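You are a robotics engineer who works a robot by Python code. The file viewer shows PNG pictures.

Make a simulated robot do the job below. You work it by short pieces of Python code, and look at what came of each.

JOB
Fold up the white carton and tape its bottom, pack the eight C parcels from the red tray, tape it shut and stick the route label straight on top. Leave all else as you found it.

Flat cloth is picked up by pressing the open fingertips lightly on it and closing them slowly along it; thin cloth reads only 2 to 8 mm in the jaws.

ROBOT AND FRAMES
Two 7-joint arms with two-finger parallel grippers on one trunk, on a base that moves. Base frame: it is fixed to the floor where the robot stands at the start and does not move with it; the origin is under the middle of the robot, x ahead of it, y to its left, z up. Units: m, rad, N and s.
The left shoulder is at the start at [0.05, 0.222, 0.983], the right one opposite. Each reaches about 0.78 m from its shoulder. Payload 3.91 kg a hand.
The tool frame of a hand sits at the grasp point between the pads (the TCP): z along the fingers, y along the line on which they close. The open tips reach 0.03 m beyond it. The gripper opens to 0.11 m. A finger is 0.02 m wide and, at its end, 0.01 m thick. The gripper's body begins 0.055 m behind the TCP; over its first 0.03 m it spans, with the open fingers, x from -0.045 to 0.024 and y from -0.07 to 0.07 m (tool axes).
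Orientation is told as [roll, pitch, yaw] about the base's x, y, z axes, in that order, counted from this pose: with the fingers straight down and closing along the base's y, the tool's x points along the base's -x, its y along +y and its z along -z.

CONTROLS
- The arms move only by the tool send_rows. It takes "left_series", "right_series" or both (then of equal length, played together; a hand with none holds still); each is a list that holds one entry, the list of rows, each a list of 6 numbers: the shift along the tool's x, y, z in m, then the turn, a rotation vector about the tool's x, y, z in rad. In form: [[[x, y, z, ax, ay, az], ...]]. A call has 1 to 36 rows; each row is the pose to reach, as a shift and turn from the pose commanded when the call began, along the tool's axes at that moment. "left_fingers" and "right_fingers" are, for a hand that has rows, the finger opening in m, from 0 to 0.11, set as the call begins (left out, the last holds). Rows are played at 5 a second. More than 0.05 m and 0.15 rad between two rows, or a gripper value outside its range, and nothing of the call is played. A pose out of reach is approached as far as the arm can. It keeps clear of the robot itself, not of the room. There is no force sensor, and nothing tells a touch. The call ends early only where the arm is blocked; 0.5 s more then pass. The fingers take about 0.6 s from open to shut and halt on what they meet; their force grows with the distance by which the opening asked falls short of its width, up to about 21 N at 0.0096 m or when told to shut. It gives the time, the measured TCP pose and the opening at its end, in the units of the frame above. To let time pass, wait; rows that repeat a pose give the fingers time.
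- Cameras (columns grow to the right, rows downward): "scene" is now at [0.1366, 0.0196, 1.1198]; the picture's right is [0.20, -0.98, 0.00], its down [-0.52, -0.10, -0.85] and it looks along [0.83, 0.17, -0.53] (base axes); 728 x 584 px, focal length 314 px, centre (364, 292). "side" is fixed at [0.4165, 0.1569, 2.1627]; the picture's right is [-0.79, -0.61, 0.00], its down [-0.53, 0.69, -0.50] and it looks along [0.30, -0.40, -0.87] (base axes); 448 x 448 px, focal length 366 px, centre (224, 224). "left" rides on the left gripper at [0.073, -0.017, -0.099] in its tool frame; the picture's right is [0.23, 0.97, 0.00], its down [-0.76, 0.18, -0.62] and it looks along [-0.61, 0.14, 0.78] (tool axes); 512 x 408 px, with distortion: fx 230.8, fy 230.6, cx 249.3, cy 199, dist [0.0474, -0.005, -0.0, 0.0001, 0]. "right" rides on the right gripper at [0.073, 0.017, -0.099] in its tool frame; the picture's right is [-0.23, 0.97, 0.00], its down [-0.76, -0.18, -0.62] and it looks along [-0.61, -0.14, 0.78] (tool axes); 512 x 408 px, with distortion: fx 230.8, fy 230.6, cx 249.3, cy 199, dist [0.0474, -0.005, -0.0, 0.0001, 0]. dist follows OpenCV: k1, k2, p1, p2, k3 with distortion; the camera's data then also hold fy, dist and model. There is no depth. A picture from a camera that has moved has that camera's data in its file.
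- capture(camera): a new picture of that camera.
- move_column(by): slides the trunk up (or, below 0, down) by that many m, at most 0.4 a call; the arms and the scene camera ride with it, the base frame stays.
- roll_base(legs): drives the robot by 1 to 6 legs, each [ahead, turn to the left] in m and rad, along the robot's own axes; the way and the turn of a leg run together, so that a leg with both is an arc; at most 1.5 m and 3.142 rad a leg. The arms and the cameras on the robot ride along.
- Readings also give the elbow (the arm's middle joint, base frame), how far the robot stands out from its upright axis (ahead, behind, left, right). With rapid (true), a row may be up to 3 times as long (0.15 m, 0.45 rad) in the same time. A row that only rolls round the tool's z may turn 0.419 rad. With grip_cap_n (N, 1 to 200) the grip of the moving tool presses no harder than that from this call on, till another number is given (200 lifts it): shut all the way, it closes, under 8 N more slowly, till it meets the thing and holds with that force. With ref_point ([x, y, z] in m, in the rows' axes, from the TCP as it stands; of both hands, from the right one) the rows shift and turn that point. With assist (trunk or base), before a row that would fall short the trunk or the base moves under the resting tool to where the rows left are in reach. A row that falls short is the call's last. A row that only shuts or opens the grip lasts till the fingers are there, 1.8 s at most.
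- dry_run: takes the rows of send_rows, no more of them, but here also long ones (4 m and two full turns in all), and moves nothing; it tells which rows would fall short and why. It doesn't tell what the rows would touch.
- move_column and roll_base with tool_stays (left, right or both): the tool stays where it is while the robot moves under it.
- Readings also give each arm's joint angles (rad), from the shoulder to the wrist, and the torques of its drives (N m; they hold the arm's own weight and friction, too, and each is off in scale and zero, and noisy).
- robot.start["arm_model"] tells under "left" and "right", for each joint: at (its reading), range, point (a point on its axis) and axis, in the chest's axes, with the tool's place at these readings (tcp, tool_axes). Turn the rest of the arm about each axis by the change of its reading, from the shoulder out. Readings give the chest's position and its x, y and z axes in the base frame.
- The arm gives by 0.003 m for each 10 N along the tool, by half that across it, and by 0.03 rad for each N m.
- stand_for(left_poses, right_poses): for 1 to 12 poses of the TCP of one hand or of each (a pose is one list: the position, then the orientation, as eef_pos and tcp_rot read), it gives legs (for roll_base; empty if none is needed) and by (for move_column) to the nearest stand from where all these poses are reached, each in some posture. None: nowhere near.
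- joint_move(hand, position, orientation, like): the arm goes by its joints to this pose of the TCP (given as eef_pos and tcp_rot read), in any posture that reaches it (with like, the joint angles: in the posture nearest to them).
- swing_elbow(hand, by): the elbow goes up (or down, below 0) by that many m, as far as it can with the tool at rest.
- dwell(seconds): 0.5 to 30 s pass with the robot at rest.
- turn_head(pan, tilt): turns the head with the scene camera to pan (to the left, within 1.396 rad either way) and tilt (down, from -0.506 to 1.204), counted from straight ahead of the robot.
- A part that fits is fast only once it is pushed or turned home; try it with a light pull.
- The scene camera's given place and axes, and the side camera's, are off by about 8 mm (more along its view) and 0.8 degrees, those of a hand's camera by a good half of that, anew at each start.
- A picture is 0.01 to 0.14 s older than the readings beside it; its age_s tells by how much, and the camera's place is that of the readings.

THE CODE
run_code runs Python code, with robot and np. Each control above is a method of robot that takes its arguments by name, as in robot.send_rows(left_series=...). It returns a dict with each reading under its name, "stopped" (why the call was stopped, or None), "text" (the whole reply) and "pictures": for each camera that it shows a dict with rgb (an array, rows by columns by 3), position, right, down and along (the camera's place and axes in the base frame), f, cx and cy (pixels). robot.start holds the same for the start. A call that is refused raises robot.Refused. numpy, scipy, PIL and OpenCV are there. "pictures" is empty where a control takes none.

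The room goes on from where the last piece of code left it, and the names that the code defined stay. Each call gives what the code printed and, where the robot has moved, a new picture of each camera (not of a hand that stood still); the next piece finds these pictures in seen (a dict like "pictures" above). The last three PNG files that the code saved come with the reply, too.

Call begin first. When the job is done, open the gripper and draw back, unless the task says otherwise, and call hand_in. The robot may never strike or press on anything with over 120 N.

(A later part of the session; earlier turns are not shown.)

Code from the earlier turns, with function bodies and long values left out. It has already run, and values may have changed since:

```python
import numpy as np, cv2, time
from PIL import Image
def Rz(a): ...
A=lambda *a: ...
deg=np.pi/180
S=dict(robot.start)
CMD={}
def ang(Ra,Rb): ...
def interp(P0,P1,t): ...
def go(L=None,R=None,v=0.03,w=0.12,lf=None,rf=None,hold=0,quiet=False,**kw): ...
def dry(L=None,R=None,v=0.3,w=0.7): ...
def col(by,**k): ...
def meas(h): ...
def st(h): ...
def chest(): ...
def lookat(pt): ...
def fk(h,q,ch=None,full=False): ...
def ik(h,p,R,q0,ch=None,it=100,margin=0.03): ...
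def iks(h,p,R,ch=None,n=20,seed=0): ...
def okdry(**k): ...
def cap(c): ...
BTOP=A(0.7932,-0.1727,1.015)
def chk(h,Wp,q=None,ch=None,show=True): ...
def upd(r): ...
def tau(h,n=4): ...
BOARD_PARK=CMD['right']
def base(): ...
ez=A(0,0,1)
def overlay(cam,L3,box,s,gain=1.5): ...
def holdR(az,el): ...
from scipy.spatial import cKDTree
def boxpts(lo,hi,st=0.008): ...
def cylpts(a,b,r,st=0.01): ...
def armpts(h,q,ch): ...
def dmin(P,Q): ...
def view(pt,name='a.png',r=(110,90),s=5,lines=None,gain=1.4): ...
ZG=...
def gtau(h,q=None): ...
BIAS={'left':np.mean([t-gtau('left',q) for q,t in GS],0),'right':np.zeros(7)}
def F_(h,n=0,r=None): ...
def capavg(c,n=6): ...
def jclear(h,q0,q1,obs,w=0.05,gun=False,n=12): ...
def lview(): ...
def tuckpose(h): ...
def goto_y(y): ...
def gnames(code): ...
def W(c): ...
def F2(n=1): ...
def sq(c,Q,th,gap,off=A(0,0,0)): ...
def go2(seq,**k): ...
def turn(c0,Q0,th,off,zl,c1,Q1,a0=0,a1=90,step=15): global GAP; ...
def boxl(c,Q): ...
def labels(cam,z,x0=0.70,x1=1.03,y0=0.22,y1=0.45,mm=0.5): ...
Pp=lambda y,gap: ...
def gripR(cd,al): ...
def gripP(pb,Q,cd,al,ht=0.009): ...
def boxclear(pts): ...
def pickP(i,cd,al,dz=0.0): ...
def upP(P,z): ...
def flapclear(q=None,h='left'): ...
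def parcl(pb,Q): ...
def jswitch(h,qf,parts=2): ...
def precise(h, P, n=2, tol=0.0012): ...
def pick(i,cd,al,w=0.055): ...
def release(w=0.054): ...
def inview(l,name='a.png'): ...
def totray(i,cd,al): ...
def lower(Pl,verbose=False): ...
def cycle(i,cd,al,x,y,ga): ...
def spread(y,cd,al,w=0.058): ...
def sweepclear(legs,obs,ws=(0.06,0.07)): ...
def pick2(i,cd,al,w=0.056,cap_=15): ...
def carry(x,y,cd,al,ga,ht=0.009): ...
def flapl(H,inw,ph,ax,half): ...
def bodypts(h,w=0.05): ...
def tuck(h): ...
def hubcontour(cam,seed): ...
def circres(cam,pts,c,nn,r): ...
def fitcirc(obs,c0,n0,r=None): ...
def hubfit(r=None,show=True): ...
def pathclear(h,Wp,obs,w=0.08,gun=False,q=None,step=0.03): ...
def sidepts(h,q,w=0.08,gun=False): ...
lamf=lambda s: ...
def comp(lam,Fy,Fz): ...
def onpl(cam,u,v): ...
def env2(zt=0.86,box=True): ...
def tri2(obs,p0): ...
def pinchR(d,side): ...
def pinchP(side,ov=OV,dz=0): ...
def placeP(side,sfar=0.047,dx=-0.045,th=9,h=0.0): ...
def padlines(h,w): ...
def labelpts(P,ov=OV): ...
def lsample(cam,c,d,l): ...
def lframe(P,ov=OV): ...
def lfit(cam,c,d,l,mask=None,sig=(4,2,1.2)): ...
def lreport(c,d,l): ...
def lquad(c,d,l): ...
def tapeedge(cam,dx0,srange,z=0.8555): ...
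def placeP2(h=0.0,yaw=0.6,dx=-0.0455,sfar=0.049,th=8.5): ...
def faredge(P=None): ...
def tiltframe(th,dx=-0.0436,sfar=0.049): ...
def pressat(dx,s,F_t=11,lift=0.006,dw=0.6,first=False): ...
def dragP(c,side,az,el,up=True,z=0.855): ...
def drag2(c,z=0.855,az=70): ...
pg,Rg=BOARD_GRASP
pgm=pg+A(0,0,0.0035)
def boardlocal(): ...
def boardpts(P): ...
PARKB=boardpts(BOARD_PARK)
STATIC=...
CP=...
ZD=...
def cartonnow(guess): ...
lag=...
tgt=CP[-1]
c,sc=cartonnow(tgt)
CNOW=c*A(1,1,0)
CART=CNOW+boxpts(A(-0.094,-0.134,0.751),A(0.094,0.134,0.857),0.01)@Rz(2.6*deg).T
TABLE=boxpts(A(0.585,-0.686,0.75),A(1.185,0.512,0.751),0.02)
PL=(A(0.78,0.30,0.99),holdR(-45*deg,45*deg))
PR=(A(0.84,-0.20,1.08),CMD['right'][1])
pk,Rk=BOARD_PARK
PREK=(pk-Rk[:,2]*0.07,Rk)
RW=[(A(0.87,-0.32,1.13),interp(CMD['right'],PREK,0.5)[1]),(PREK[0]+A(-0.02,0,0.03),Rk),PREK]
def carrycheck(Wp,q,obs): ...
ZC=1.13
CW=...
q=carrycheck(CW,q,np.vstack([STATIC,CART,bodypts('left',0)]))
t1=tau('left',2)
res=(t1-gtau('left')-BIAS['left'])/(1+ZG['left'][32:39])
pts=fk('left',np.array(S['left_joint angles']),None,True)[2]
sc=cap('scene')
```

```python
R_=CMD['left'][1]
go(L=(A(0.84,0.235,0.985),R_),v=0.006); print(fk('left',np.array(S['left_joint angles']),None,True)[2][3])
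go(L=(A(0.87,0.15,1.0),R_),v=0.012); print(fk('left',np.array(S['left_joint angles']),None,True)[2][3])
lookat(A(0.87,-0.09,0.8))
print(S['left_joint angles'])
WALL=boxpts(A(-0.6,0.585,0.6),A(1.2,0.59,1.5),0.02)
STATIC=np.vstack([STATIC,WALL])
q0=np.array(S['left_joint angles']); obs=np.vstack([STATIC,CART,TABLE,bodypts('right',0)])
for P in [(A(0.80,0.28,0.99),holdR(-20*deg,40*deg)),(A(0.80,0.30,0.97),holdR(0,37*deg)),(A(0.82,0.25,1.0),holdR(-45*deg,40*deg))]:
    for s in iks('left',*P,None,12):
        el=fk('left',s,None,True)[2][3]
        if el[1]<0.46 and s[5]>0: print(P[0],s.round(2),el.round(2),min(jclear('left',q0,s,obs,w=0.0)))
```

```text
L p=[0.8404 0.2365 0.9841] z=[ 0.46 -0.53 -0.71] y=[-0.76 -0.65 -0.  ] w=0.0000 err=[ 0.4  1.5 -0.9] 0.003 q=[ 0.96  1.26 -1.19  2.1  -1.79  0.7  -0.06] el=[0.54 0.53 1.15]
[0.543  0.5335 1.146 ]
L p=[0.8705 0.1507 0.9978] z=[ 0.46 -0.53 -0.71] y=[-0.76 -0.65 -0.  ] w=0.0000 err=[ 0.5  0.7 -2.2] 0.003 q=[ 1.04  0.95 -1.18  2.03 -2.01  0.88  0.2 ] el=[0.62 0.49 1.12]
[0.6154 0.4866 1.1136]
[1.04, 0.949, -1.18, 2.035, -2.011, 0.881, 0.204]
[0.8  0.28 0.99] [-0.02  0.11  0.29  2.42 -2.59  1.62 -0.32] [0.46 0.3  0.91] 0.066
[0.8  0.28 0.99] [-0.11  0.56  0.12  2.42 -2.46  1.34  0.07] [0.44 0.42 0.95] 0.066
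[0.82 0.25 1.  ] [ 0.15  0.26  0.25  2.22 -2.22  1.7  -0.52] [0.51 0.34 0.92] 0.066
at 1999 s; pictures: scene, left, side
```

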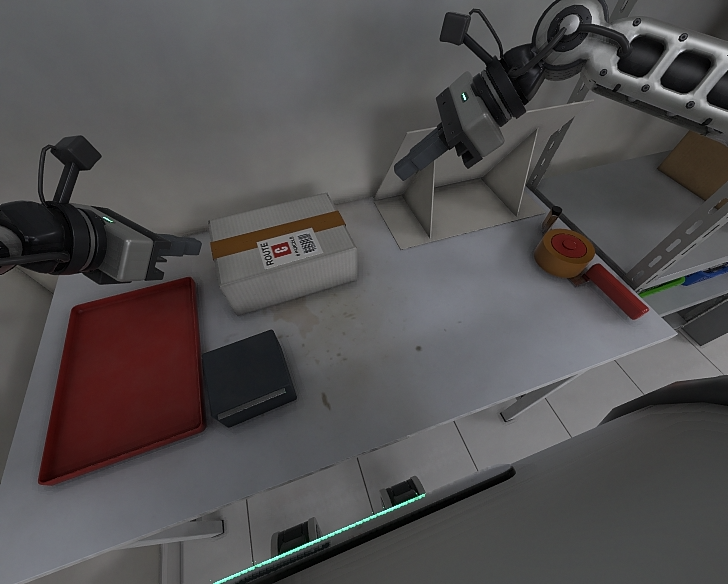

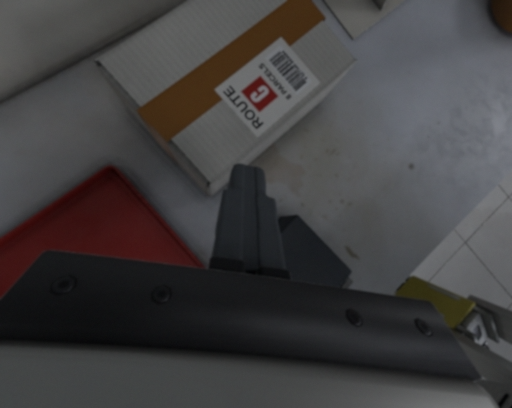

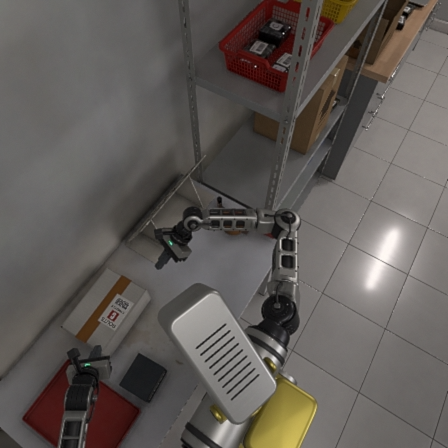

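```python
P=(A(0.82,0.25,1.0),holdR(-45*deg,40*deg)); q1,ok=ik('left',*P,np.array([0.15,0.26,0.25,2.22,-2.22,1.7,-0.52]),None)
els=np.array([fk('left',q0+(q1-q0)*a,None,True)[2][3] for a in np.linspace(0,1,9)]); print(ok,els[:,1].round(3),jclear('left',q0,q1,obs,w=0.0))
if ok and els[:,1].max()<0.495:
    jswitch('left',q1,3); col(1.235-chest()[0][2])
RW=[(A(0.87,-0.32,1.13),interp(CMD['right'],PREK,0.5)[1]),(PREK[0]+A(-0.02,0,0.03),Rk),PREK]
q=pathclear('right',RW,np.vstack([STATIC,CART,PARKB]),w=0.045); print(dry(R=RW))
q=chk('right',[BOARD_PARK],q)
ZC=1.10
CW=[(pk+A(-0.003,0,0.02),Rk),(pk+A(-0.015,0.005,0.09),Rk),(A(0.92,-0.41,ZC),Rk),(A(0.88,-0.40,ZC),Rz(-0.8*np.pi)@Rg),(A(0.86,-0.39,ZC),Rz(-np.pi/2)@Rg),(A(0.84,-0.36,ZC),Rz(-0.25*np.pi)@Rg),(A(0.80,-0.28,1.085),Rz(-0.1)@Rg),(A(pg[0],pg[1]-0.015,1.05),Rg),(pg+A(0,-0.003,0.02),Rg)]
q=carrycheck(CW,q,np.vstack([STATIC,CART,bodypts('left',0)]))
```

```text
True [0.487 0.471 0.454 0.436 0.418 0.398 0.379 0.358 0.337] [0.066, 0.076, 0.085, 0.096, 0.106, 0.118, 0.13, 0.143, 0.156, 0.164, 0.152, 0.146]
L p=[0.86   0.1138 1.0446] z=[ 0.47 -0.62 -0.63] y=[-0.84 -0.54 -0.09] w=0.0000 err=[-1.  -0.2  0.5] 0.005 q=[ 0.87  0.81 -0.87  2.1  -2.04  1.03  0.03] el=[0.62 0.46 1.07]
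L p=[0.8538 0.1563 1.0556] z=[ 0.52 -0.62 -0.58] y=[-0.81 -0.58 -0.1 ] w=0.0000 err=[-1.   0.6  0.1] 0.004 q=[ 0.77  0.96 -0.76  2.17 -1.98  0.94 -0.  ] el=[0.58 0.49 1.08]
L p=[0.8188 0.2515 1.0001] z=[ 0.54 -0.54 -0.65] y=[-0.71 -0.71 -0.  ] w=0.0000 err=[0.5 0.8 0.2] 0.004 q=[ 0.08  0.94 -0.09  2.22 -1.94  1.08 -0.18] el=[0.48 0.5  1.03]
chest [0.392, 0.0685, 1.2358] [-0.477, 0.005]
True [ 0.87 -0.32  1.13] [ 1.29  1.52 -1.2   1.91 -1.37  0.85  0.53] clear 0.136
True [ 0.973 -0.452  1.086] [ 1.39  1.12 -1.24  1.19 -1.74  1.18  1.63] clear 0.058
True [ 0.993 -0.452  1.056] [ 1.36  1.04 -1.26  1.07 -1.74  1.11  1.58] clear 0.029
every row is in reach
True [ 1.028 -0.452  0.995] [ 1.29  0.84 -1.26  0.75 -1.7   0.99  1.43] [ 0.65 -0.4   1.18]
True [ 1.025 -0.452  1.015] [ 1.32  0.88 -1.26  0.81 -1.71  1.02  1.46] board clear 0.027 own arm 0.132 xmin 0.97
True [ 1.013 -0.447  1.085] [ 1.44  0.95 -1.26  0.95 -1.74  1.17  1.55] board clear 0.023 own arm 0.128 xmin 0.96
True [ 0.92 -0.41  1.1 ] [ 1.4   1.29 -1.26  1.58 -1.77  1.21  1.87] board clear 0.04 own arm 0.128 xmin 0.86
True [ 0.88 -0.4   1.1 ] [ 1.36  1.39 -1.23  1.56 -1.38  1.24  1.09] board clear 0.03 own arm 0.127 xmin 0.71
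True [ 0.86 -0.39  1.1 ] [ 1.39  1.18 -1.2   1.18 -1.18  1.72  0.08] board clear 0.067 own arm 0.085 xmin 0.64
True [ 0.84 -0.36  1.1 ] [ 1.57  1.02 -1.47  1.11 -1.18  1.98 -0.57] board clear 0.007 own arm 0.064 xmin 0.59
True [ 0.8   -0.28   1.085] [ 1.65  0.95 -1.64  1.48 -1.19  1.98 -0.85] board clear 0.006 own arm 0.092 xmin 0.59
True [ 0.782 -0.187  1.05 ] [ 1.58  0.79 -1.65  1.62 -1.17  1.84 -0.68] board clear 0.033 own arm 0.103 xmin 0.63
True [ 0.782 -0.175  1.012] [ 1.51  0.76 -1.68  1.61 -1.22  1.76 -0.69] board clear 0.022 own arm 0.116 xmin 0.64
at 2005 s; pictures: scene, right, left, side
```

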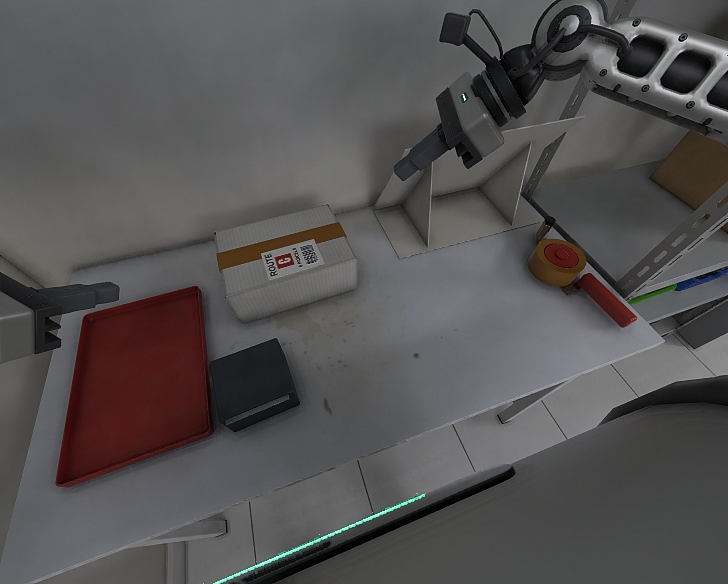

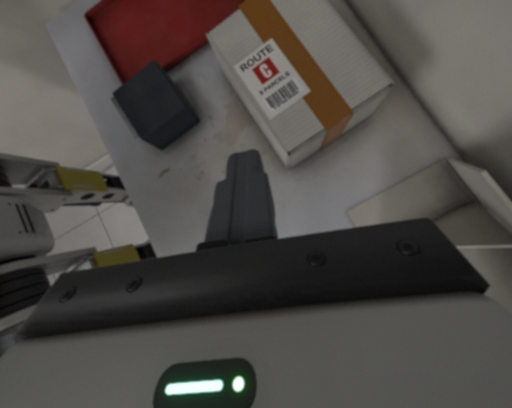

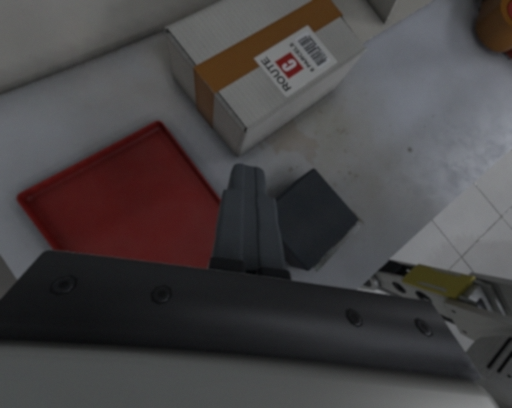

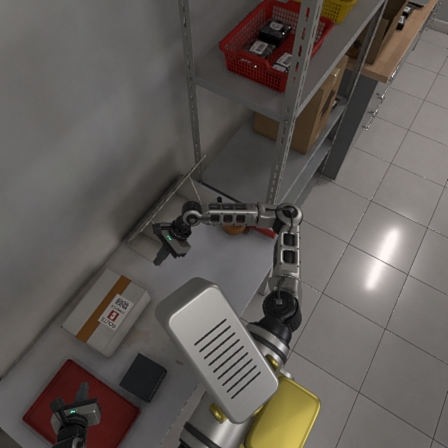

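```python
b=base(); TRUNK=np.vstack([cylpts([b[0],b[1],0.75],[b[0],b[1],1.25],0.14,0.02),cylpts([b[0],b[1],1.25],[b[0],b[1],1.5],0.17,0.02)])
OBS=np.vstack([STATIC,CART,bodypts('left',0),TRUNK]); tO=cKDTree(OBS)
qs=np.array([1.45,1.1,-1.4,1.3,-1.2,1.7,0.0])
for yaw in (-150,-120,-90,-70,-50,-30,-15,0):
    R=Rz(yaw*deg)@Rg; best=[]
    for x in (0.78,0.80,0.82,0.84,0.86,0.88):
        for y in (-0.30,-0.33,-0.36,-0.39,-0.42):
            for z in (1.085,1.10,1.125):
                d=tO.query(boardpts((A(x,y,z),R)))[0].min(); best.append((round(d,3),x,y,z))
    best.sort(reverse=True); out=[]
    for d,x,y,z in best[:14]:
        qs[6]=-0.8-yaw*deg*0.8; q_,ok=ik('right',A(x,y,z),R,qs.copy(),None)
        if ok: out.append((float(d),x,y,z,round(float(q_[5]),2),round(float(q_[3]),2),dmin(armpts('right',q_,None),boardpts((A(x,y,z),R)))))
    print(yaw,out[:5])
```

```text
-150 [(0.074, 0.82, -0.39, 1.125, 1.24, 1.85, 0.126), (0.074, 0.8, -0.36, 1.125, 1.22, 1.99, 0.127), (0.074, 0.8, -0.39, 1.125, 1.23, 1.91, 0.126), (0.074, 0.78, -0.33, 1.125, 1.21, 2.13, 0.127), (0.074, 0.78, -0.36, 1.125, 1.21, 2.06, 0.127)]
-120 [(0.109, 0.78, -0.33, 1.125, 1.33, 1.93, 0.122), (0.106, 0.82, -0.36, 1.125, 1.39, 1.71, 0.124), (0.103, 0.8, -0.33, 1.125, 1.34, 1.86, 0.126), (0.1, 0.84, -0.36, 1.125, 1.4, 1.63, 0.124), (0.1, 0.8, -0.33, 1.1, 1.27, 1.88, 0.126)]
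-90 [(0.108, 0.86, -0.39, 1.125, 1.75, 1.17, 0.077), (0.108, 0.84, -0.39, 1.125, 1.73, 1.28, 0.079), (0.107, 0.82, -0.39, 1.125, 1.72, 1.37, 0.079), (0.107, 0.8, -0.39, 1.125, 1.7, 1.46, 0.077), (0.107, 0.78, -0.39, 1.125, 1.69, 1.54, 0.075)]
-70 [(0.091, 0.78, -0.42, 1.125, 1.92, 1.31, 0.059), (0.087, 0.8, -0.42, 1.125, 1.94, 1.21, 0.06), (0.084, 0.82, -0.42, 1.125, 1.95, 1.11, 0.062), (0.081, 0.84, -0.42, 1.125, 1.96, 0.98, 0.066), (0.079, 0.86, -0.42, 1.125, 1.98, 0.84, 0.073)]
-50 [(0.083, 0.78, -0.42, 1.125, 1.98, 1.23, 0.09), (0.076, 0.8, -0.42, 1.125, 1.98, 1.12, 0.092), (0.071, 0.78, -0.39, 1.125, 1.98, 1.34, 0.08), (0.067, 0.78, -0.39, 1.1, 1.96, 1.36, 0.084), (0.066, 0.82, -0.42, 1.125, 1.98, 1.0, 0.094)]
-30 [(0.077, 0.78, -0.39, 1.125, 1.98, 1.31, 0.099), (0.074, 0.82, -0.39, 1.125, 1.98, 1.08, 0.102), (0.074, 0.8, -0.39, 1.125, 1.98, 1.21, 0.101), (0.071, 0.78, -0.36, 1.125, 1.98, 1.4, 0.096), (0.069, 0.86, -0.42, 1.125, 1.98, 0.59, 0.105)]
-15 [(0.074, 0.84, -0.39, 1.125, 1.97, 0.95, 0.107), (0.074, 0.82, -0.39, 1.125, 1.97, 1.09, 0.106), (0.074, 0.8, -0.39, 1.125, 1.97, 1.22, 0.106), (0.074, 0.78, -0.39, 1.125, 1.97, 1.33, 0.105), (0.069, 0.86, -0.39, 1.125, 1.98, 0.78, 0.107)]
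0 [(0.075, 0.78, -0.3, 1.125, 1.97, 1.55, 0.104), (0.074, 0.82, -0.39, 1.125, 1.97, 1.14, 0.109), (0.074, 0.8, -0.39, 1.125, 1.97, 1.27, 0.109), (0.074, 0.78, -0.33, 1.125, 1.98, 1.5, 0.106), (0.074, 0.78, -0.36, 1.125, 1.97, 1.44, 0.107)]
at 2005 s; pictures: none, as the robot has not moved
```

```python
def swing(h,by):
    r=upd(robot.swing_elbow(hand=h,by=by)); print(st(h)); return r
swing('left',-0.08)
if okdry(R=RW): go(R=RW,v=0.015,w=0.08,rf=0.045)
swing('right',0.10)
CW=[(pk+A(-0.003,0,0.02),Rk),(pk+A(-0.015,0.005,0.09),Rk),(A(0.90,-0.40,1.105),Rk),(A(0.84,-0.37,1.11),Rz(-135*deg)@Rg),(A(0.81,-0.37,1.105),Rz(-90*deg)@Rg),(A(0.78,-0.385,1.10),Rz(-50*deg)@Rg),(A(0.78,-0.365,1.10),Rz(-20*deg)@Rg),(A(0.78,-0.30,1.09),Rg),(A(pg[0],pg[1]-0.015,1.05),Rg),(pg+A(0,-0.003,0.02),Rg)]
q=chk('right',[BOARD_PARK]); q=carrycheck(CW,q,OBS); print(dry(R=[BOARD_PARK]+CW))
r=capavg('right',3); top=np.array([pk+Rk@(Rg.T@(BTOP-pgm))+A(0,k*0.21,0) for k in np.linspace(-1,1,9)])
Image.fromarray(overlay(r,[top]+padlines('right',0.045),(100,20,420,300),4,gain=1.5)).save('b.png')
lookat(pk); sc,im=view(pk,r=(110,90),s=5,lines=[top]+padlines('right',0.045))
```

```text
L p=[0.8175 0.2512 1.0329] z=[ 0.54 -0.54 -0.64] y=[-0.71 -0.71  0.  ] w=0.0000 err=[0.6 0.3 0.8] 0.006 q=[ 0.08  0.54  0.12  2.22 -2.07  1.45 -0.36] el=[0.49 0.41 0.99]
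R p=[ 0.9941 -0.4502  1.0563] z=[ 0.5   0.   -0.87] y=[-0.87  0.   -0.5 ] w=0.0457 err=[1.  1.8 0.6] 0.004 q=[ 1.34  1.03 -1.23  1.07 -1.75  1.12  1.58] el=[ 0.61 -0.43  1.21]
R p=[ 0.9939 -0.4503  1.0568] z=[ 0.5   0.   -0.87] y=[-0.87  0.   -0.5 ] w=0.0457 err=[0.8 1.7 1.1] 0.004 q=[ 2.01  0.92 -2.46  1.08 -1.03  0.74  1.5 ] el=[ 0.62 -0.42  1.3 ]
True [ 1.028 -0.452  0.995] [ 1.7   0.78 -2.32  0.76 -0.87  0.7   1.32] [ 0.67 -0.39  1.25]
True [ 1.025 -0.452  1.015] [ 1.77  0.81 -2.35  0.81 -0.89  0.72  1.35] board clear 0.027 own arm 0.141 xmin 0.97
True [ 1.013 -0.447  1.085] [ 2.    0.86 -2.42  0.96 -0.97  0.82  1.45] board clear 0.023 own arm 0.137 xmin 0.96
True [ 0.9   -0.4    1.105] [ 2.44  1.24 -2.54  1.69 -1.52  0.93  1.95] board clear 0.041 own arm 0.134 xmin 0.84
True [ 0.84 -0.37  1.11] [ 2.51  1.45 -2.46  1.73 -1.19  1.15  0.98] board clear 0.02 own arm 0.128 xmin 0.65
True [ 0.81  -0.37   1.105] [ 2.36  1.31 -2.43  1.5  -0.86  1.45  0.06] board clear 0.083 own arm 0.123 xmin 0.6
True [ 0.78  -0.385  1.1  ] [ 2.24  1.18 -2.41  1.37 -0.87  1.73 -0.61] board clear 0.041 own arm 0.114 xmin 0.53
True [ 0.78  -0.365  1.1  ] [ 2.18  1.05 -2.37  1.41 -0.95  1.81 -0.99] board clear 0.049 own arm 0.114 xmin 0.53
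True [ 0.78 -0.3   1.09] [ 2.13  0.91 -2.32  1.56 -0.98  1.76 -1.08] board clear 0.041 own arm 0.116 xmin 0.59
True [ 0.782 -0.187  1.05 ] [ 1.99  0.67 -2.25  1.63 -0.88  1.55 -0.86] board clear 0.033 own arm 0.121 xmin 0.63
True [ 0.782 -0.175  1.012] [ 1.91  0.63 -2.26  1.61 -0.91  1.47 -0.85] board clear 0.022 own arm 0.124 xmin 0.64
every row is in reach
at 2018 s; pictures: scene, right, side, b.png, a.png
```

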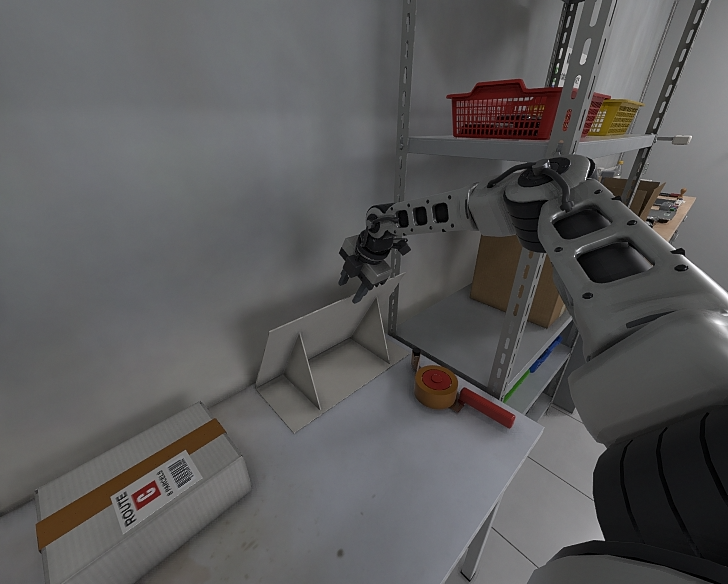

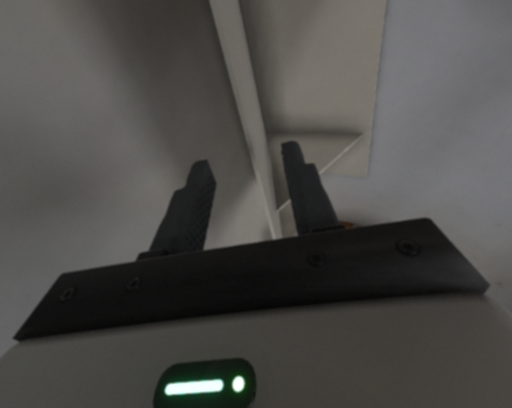

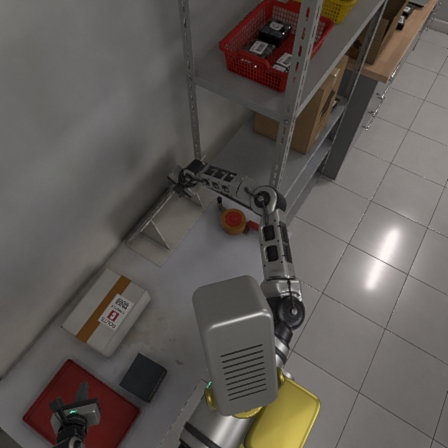

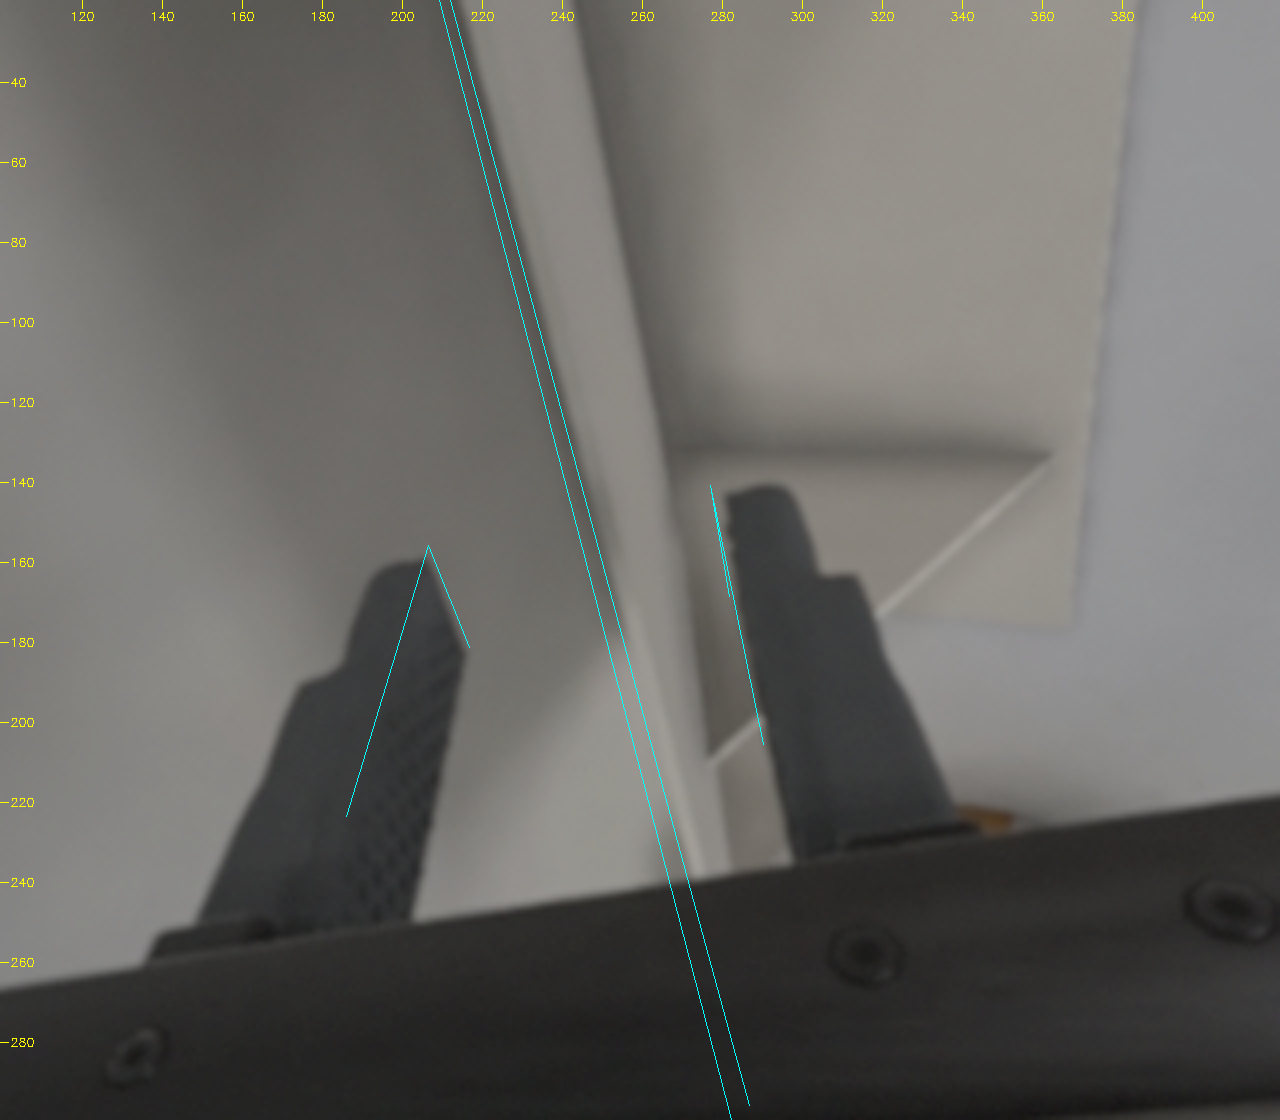

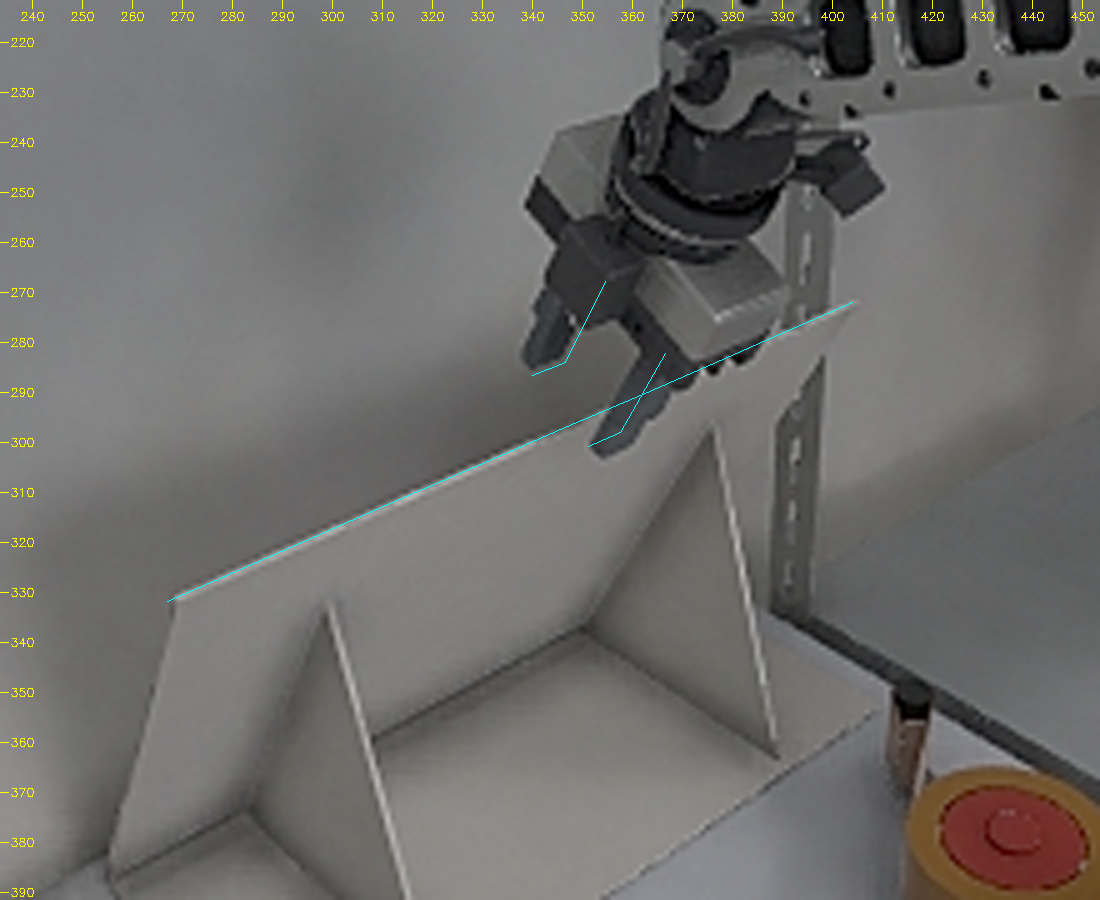

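```python
CW=[(pk+A(-0.003,0,0.02),Rk),(pk+A(-0.015,0.005,0.09),Rk),(A(0.87,-0.41,1.12),Rk),(A(0.825,-0.40,1.125),Rz(-135*deg)@Rg),(A(0.81,-0.38,1.115),Rz(-90*deg)@Rg),(A(0.785,-0.385,1.11),Rz(-50*deg)@Rg),(A(0.785,-0.365,1.11),Rz(-20*deg)@Rg),(A(0.78,-0.30,1.09),Rg),(A(pg[0],pg[1]-0.015,1.05),Rg),(pg+A(0,-0.003,0.02),Rg)]
q=chk('right',[BOARD_PARK]); q=carrycheck(CW,q,OBS)
if okdry(R=[BOARD_PARK]+CW):
    go(R=(pk-Rk[:,2]*0.035,Rk),v=0.008,quiet=True); print(F_('right',1))
    go(R=BOARD_PARK,v=0.008); print(F_('right',1))
    go(R=BOARD_PARK,rf=0.02,hold=2,quiet=True); print(F_('right',1))
    go(R=BOARD_PARK,rf=0.0,hold=5,grip_cap_n=200); print(F_('right',1)); BG2=meas('right')
    rb0=cap('right')
    go(R=CW[0],v=0.004); print(F_('right',1))
    rb1=cap('right'); Image.fromarray(np.hstack([rb0['rgb'],rb1['rgb']])).save('b.png')
def boardlines(P):
    yaw=np.arctan2(-Rg[0,0],Rg[1,0]); f=lambda L: P[0]+(((np.array(L)-A(pgm[0],0,pgm[2]))@Rz(yaw).T)@Rg)@P[1].T
    return [f([[0.645,-0.21,0.751],[0.7932,-0.21,1.015],[0.7932,0.21,1.015],[0.645,0.21,0.751],[0.645,-0.21,0.751]]),f([[0.645,-0.21,0.751],[0.838,-0.21,0.751],[0.838,0.21,0.751],[0.645,0.21,0.751]])]
sc,im=view(pk-ez*0.1,r=(110,110),s=5,lines=boardlines(meas('right')))
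```

```text
True [ 1.028 -0.452  0.995] [ 1.7   0.78 -2.32  0.76 -0.87  0.7   1.32] [ 0.67 -0.39  1.25]
True [ 1.025 -0.452  1.015] [ 1.77  0.81 -2.35  0.81 -0.89  0.72  1.35] board clear 0.027 own arm 0.141 xmin 0.97
True [ 1.013 -0.447  1.085] [ 2.    0.86 -2.42  0.96 -0.98  0.82  1.45] board clear 0.023 own arm 0.137 xmin 0.96
True [ 0.87 -0.41  1.12] [ 2.57  1.39 -2.54  1.78 -1.59  1.07  1.92] board clear 0.042 own arm 0.13 xmin 0.81
True [ 0.825 -0.4    1.125] [ 2.63  1.53 -2.48  1.69 -1.21  1.29  0.92] board clear 0.045 own arm 0.126 xmin 0.64
True [ 0.81  -0.38   1.115] [ 2.42  1.29 -2.49  1.46 -0.83  1.47  0.03] board clear 0.079 own arm 0.123 xmin 0.59
True [ 0.785 -0.385  1.11 ] [ 2.28  1.15 -2.45  1.35 -0.83  1.73 -0.62] board clear 0.043 own arm 0.114 xmin 0.53
True [ 0.785 -0.365  1.11 ] [ 2.21  1.01 -2.41  1.37 -0.92  1.82 -1.01] board clear 0.059 own arm 0.114 xmin 0.53
True [ 0.78 -0.3   1.09] [ 2.15  0.89 -2.36  1.56 -0.96  1.74 -1.09] board clear 0.041 own arm 0.116 xmin 0.59
True [ 0.782 -0.187  1.05 ] [ 2.01  0.66 -2.29  1.63 -0.86  1.53 -0.87] board clear 0.033 own arm 0.121 xmin 0.63
True [ 0.782 -0.175  1.012] [ 1.93  0.62 -2.3   1.61 -0.88  1.45 -0.86] board clear 0.022 own arm 0.124 xmin 0.64
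[-0.6 -0.   0.7]
R p=[ 1.0299 -0.4496  0.9971] z=[ 0.5   0.   -0.87] y=[-0.87  0.   -0.5 ] w=0.0457 err=[1.9 2.4 2.1] 0.004 q=[ 1.66  0.81 -2.18  0.75 -1.01  0.75  1.36] el=[ 0.66 -0.39  1.24]
[-0.6  0.1  0.7]
[-0.3 -0.1  0.5]
R p=[ 1.029  -0.4518  0.9983] z=[ 0.49  0.   -0.87] y=[-0.87  0.   -0.49] w=0.0029 err=[1.  0.2 3.3] 0.006 q=[ 1.66  0.8  -2.17  0.74 -1.    0.76  1.36] el=[ 0.66 -0.39  1.24]
[ 0.4 -0.   2.7]
R p=[ 1.0255 -0.451   1.0171] z=[ 0.49  0.   -0.87] y=[-0.87  0.   -0.49] w=0.0029 err=[0.5 1.  2.1] 0.006 q=[ 1.73  0.83 -2.19  0.8  -1.04  0.78  1.4 ] el=[ 0.66 -0.4   1.25]
[ 0.3 -0.1  3. ]
at 2029 s; pictures: scene, right, side, b.png, a.png
```

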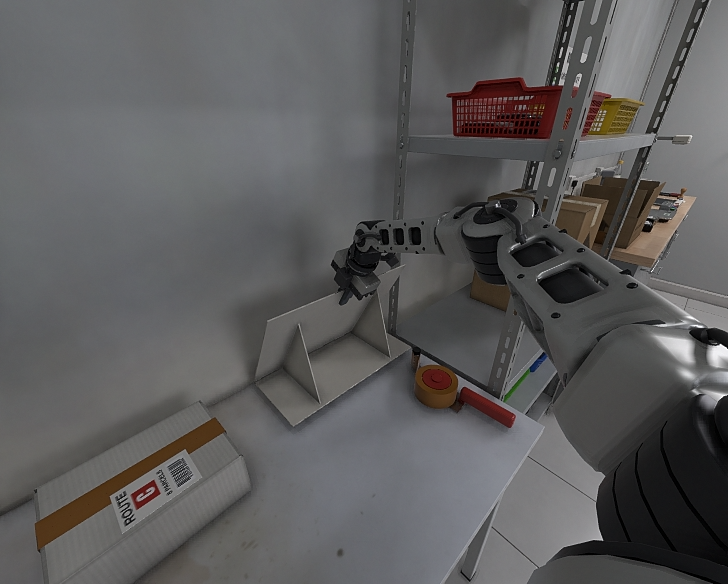

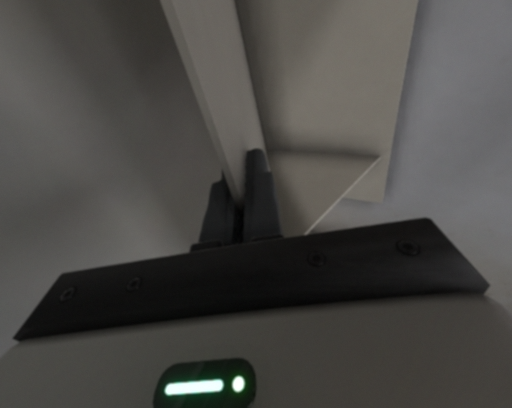

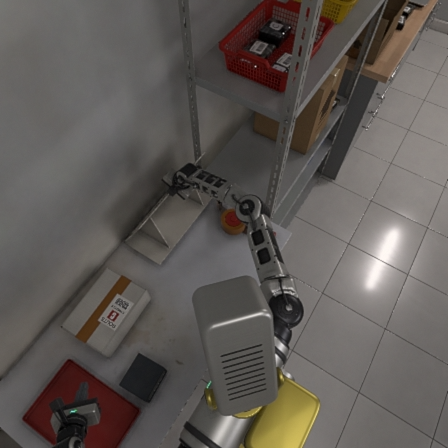

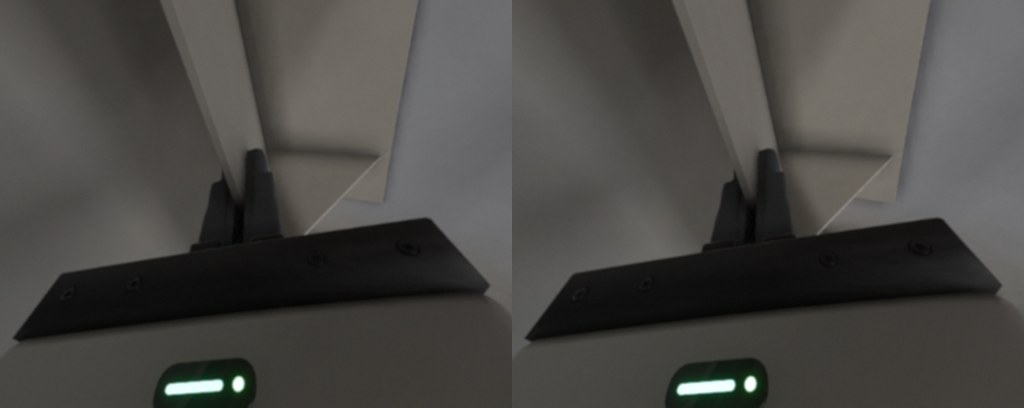

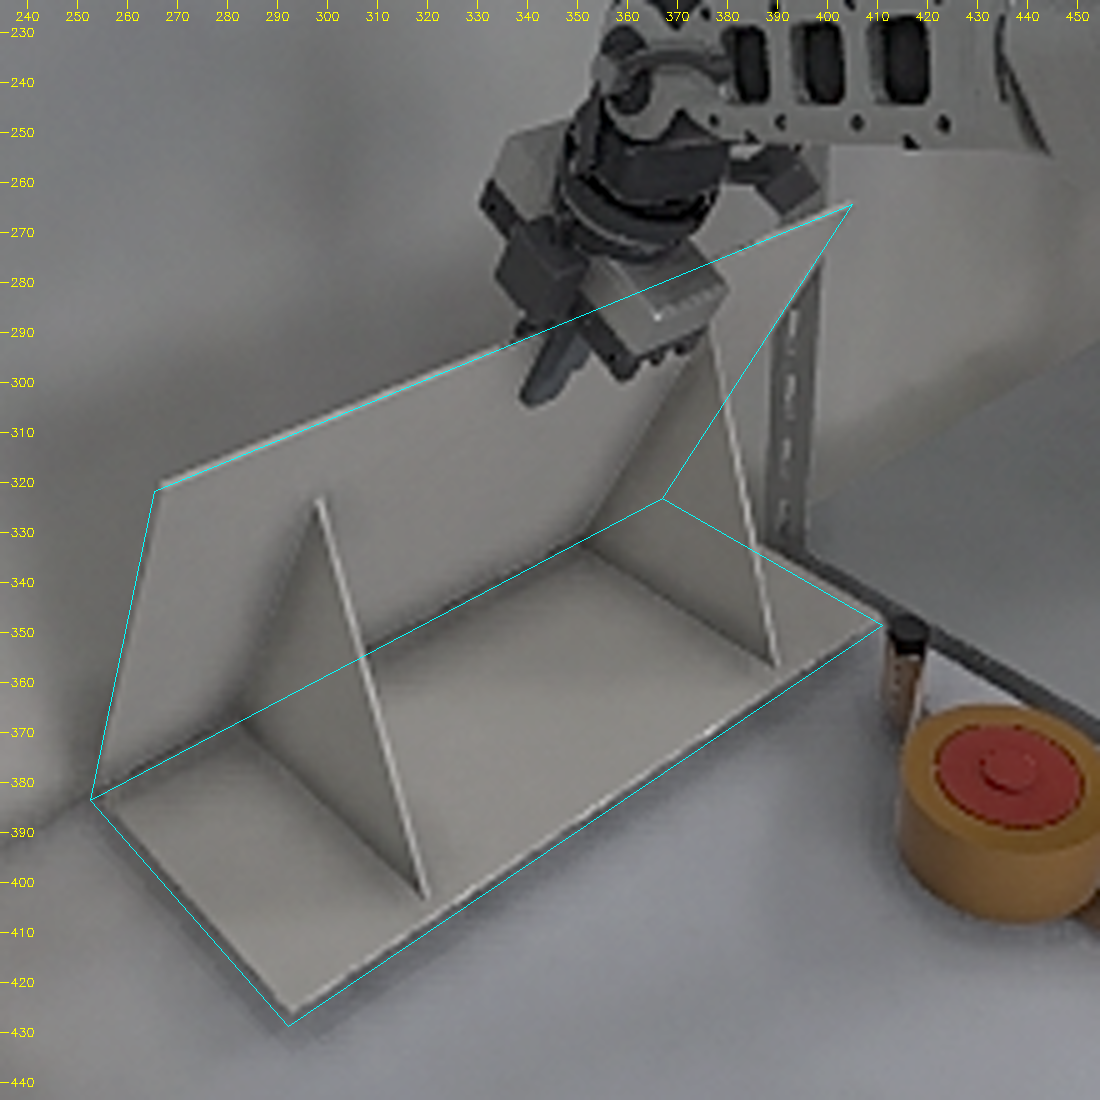

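```python
lookat(A(0.85,-0.25,0.9))
for P in CW[1:5]:
    ok=go(R=P,v=0.012,w=0.06,quiet=True); F=F_('right',1); print(ok,np.round(meas('right')[0],3),F,S['right_width'],fk('right',np.array(S['right_joint angles']),None,True)[2][3].round(2),S['right_joint angles'])
    if not ok or np.linalg.norm(F-A(0,0,3))>3: break
sc=cap('scene'); Image.fromarray(overlay(sc,boardlines(meas('right')),(0,0,728,584),2,gain=1.3)).save('a.png')
rb1=cap('right'); Image.fromarray(np.hstack([rb0['rgb'],rb1['rgb']])).save('b.png')
print(dry(R=CW[5:]))
```

```text
True [ 1.013 -0.447  1.086] [ 0.4 -0.2  2.8] 0.0029 [ 0.64 -0.41  1.29] [1.927, 0.897, -2.227, 0.944, -1.126, 0.885, 1.492]
True [ 0.871 -0.41   1.121] [ 0.7 -0.   2.5] 0.0029 [ 0.5  -0.48  1.26] [2.208, 1.435, -2.098, 1.772, -1.637, 1.159, 1.918]
True [ 0.826 -0.4    1.126] [0.2 0.4 2.7] 0.0029 [ 0.47 -0.48  1.24] [2.171, 1.536, -2.002, 1.677, -1.222, 1.309, 0.93]
True [ 0.812 -0.38   1.117] [0.  0.5 3. ] 0.0029 [ 0.52 -0.48  1.27] [2.054, 1.36, -2.009, 1.452, -0.955, 1.564, 0.098]
every row is in reach
at 2043 s; pictures: scene, right, side, a.png, b.png
```

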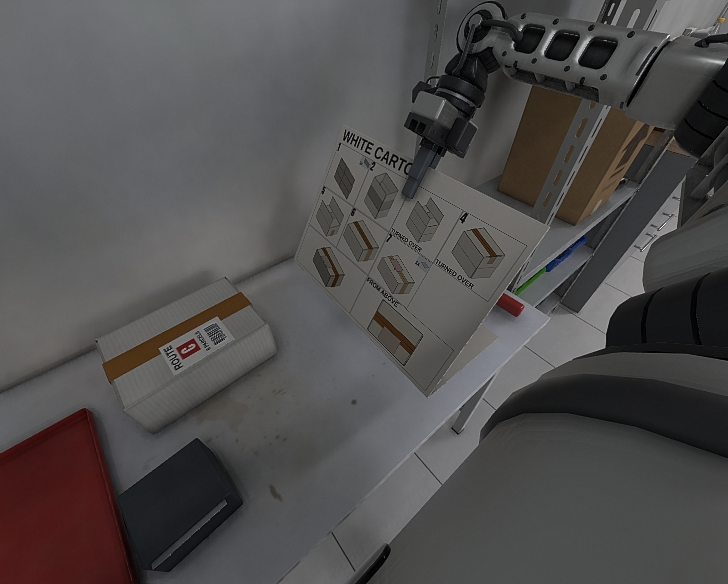

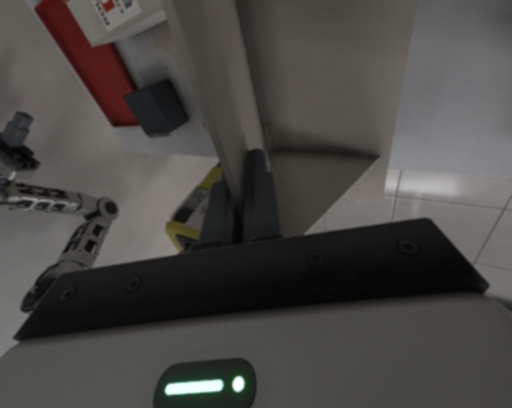

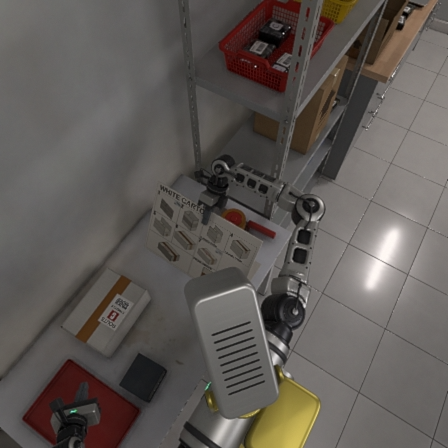

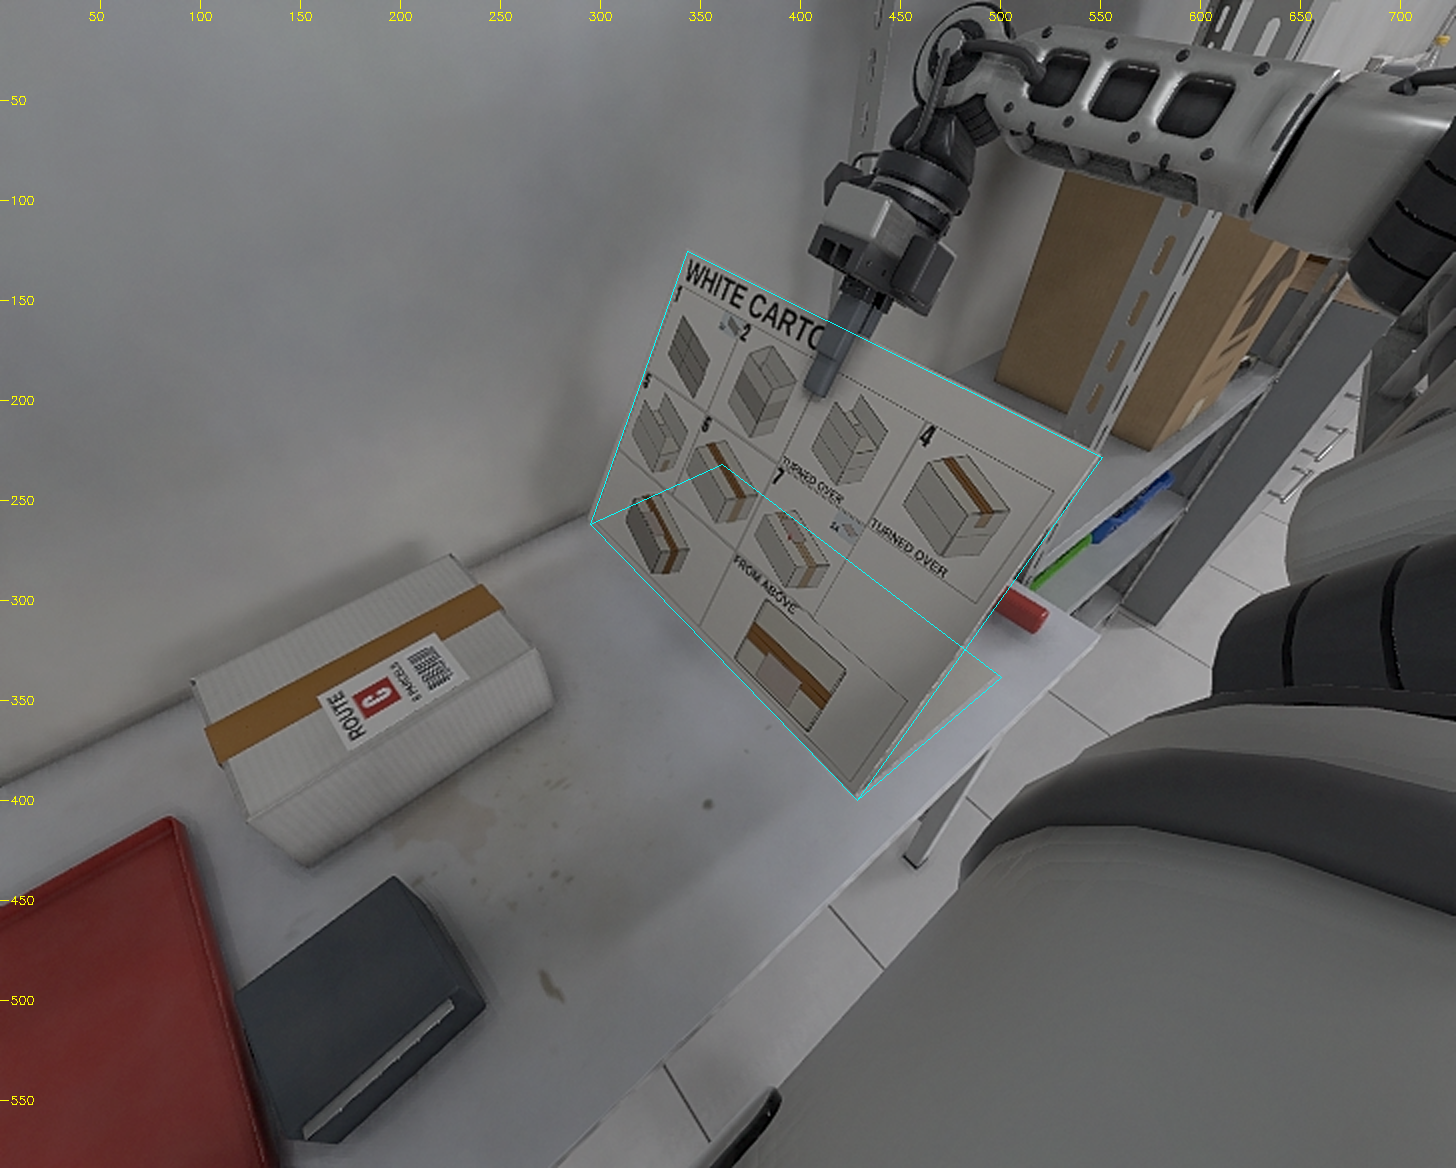

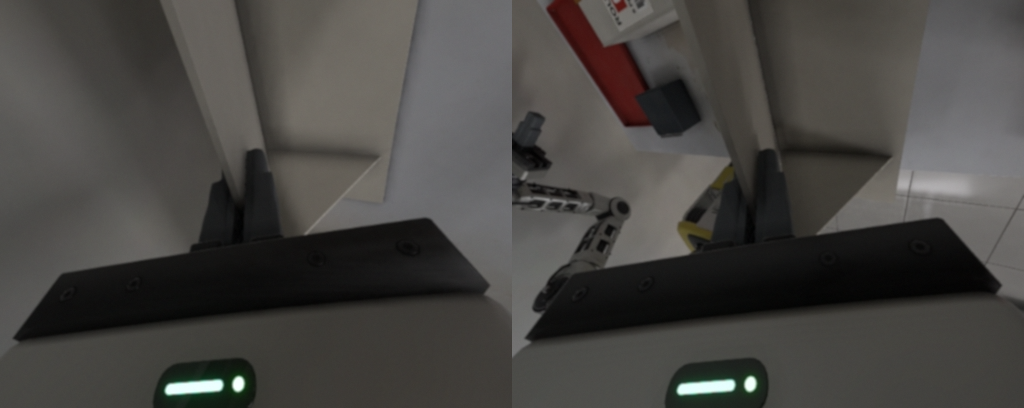

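```python
lookat(A(0.8,-0.12,0.85))
for P in CW[5:]:
    ok=go(R=P,v=0.01,w=0.06,quiet=True); F=F_('right',1); print(ok,np.round(meas('right')[0],3),F,S['right_width'],fk('right',np.array(S['right_joint angles']),None,True)[2][3].round(2),S['right_joint angles'])
    if not ok or np.linalg.norm(F-A(0,0,3))>3: break
sc=cap('scene'); Image.fromarray(overlay(sc,boardlines((pgm,Rg)),(0,0,728,584),2,gain=1.3)).save('a.png')
```

```text
True [ 0.787 -0.385  1.112] [-0.3  0.7  2.5] 0.0029 [ 0.56 -0.46  1.28] [2.021, 1.215, -2.056, 1.332, -0.965, 1.838, -0.545]
True [ 0.786 -0.364  1.111] [-0.5  0.2  3. ] 0.0029 [ 0.59 -0.44  1.29] [1.976, 1.087, -2.04, 1.365, -1.061, 1.937, -0.932]
True [ 0.781 -0.3    1.093] [-0.6 -0.   2.5] 0.0029 [ 0.62 -0.43  1.3 ] [1.95, 0.977, -2.044, 1.56, -1.089, 1.866, -1.016]
True [ 0.784 -0.188  1.051] [-0.3 -0.1  3.1] 0.0029 [ 0.67 -0.38  1.29] [1.838, 0.747, -2.014, 1.625, -1.005, 1.667, -0.777]
True [ 0.783 -0.175  1.015] [-0.2 -0.1  3.3] 0.0029 [ 0.68 -0.37  1.27] [1.789, 0.7, -2.059, 1.613, -1.021, 1.576, -0.778]
at 2057 s; pictures: scene, right, side, a.png
```

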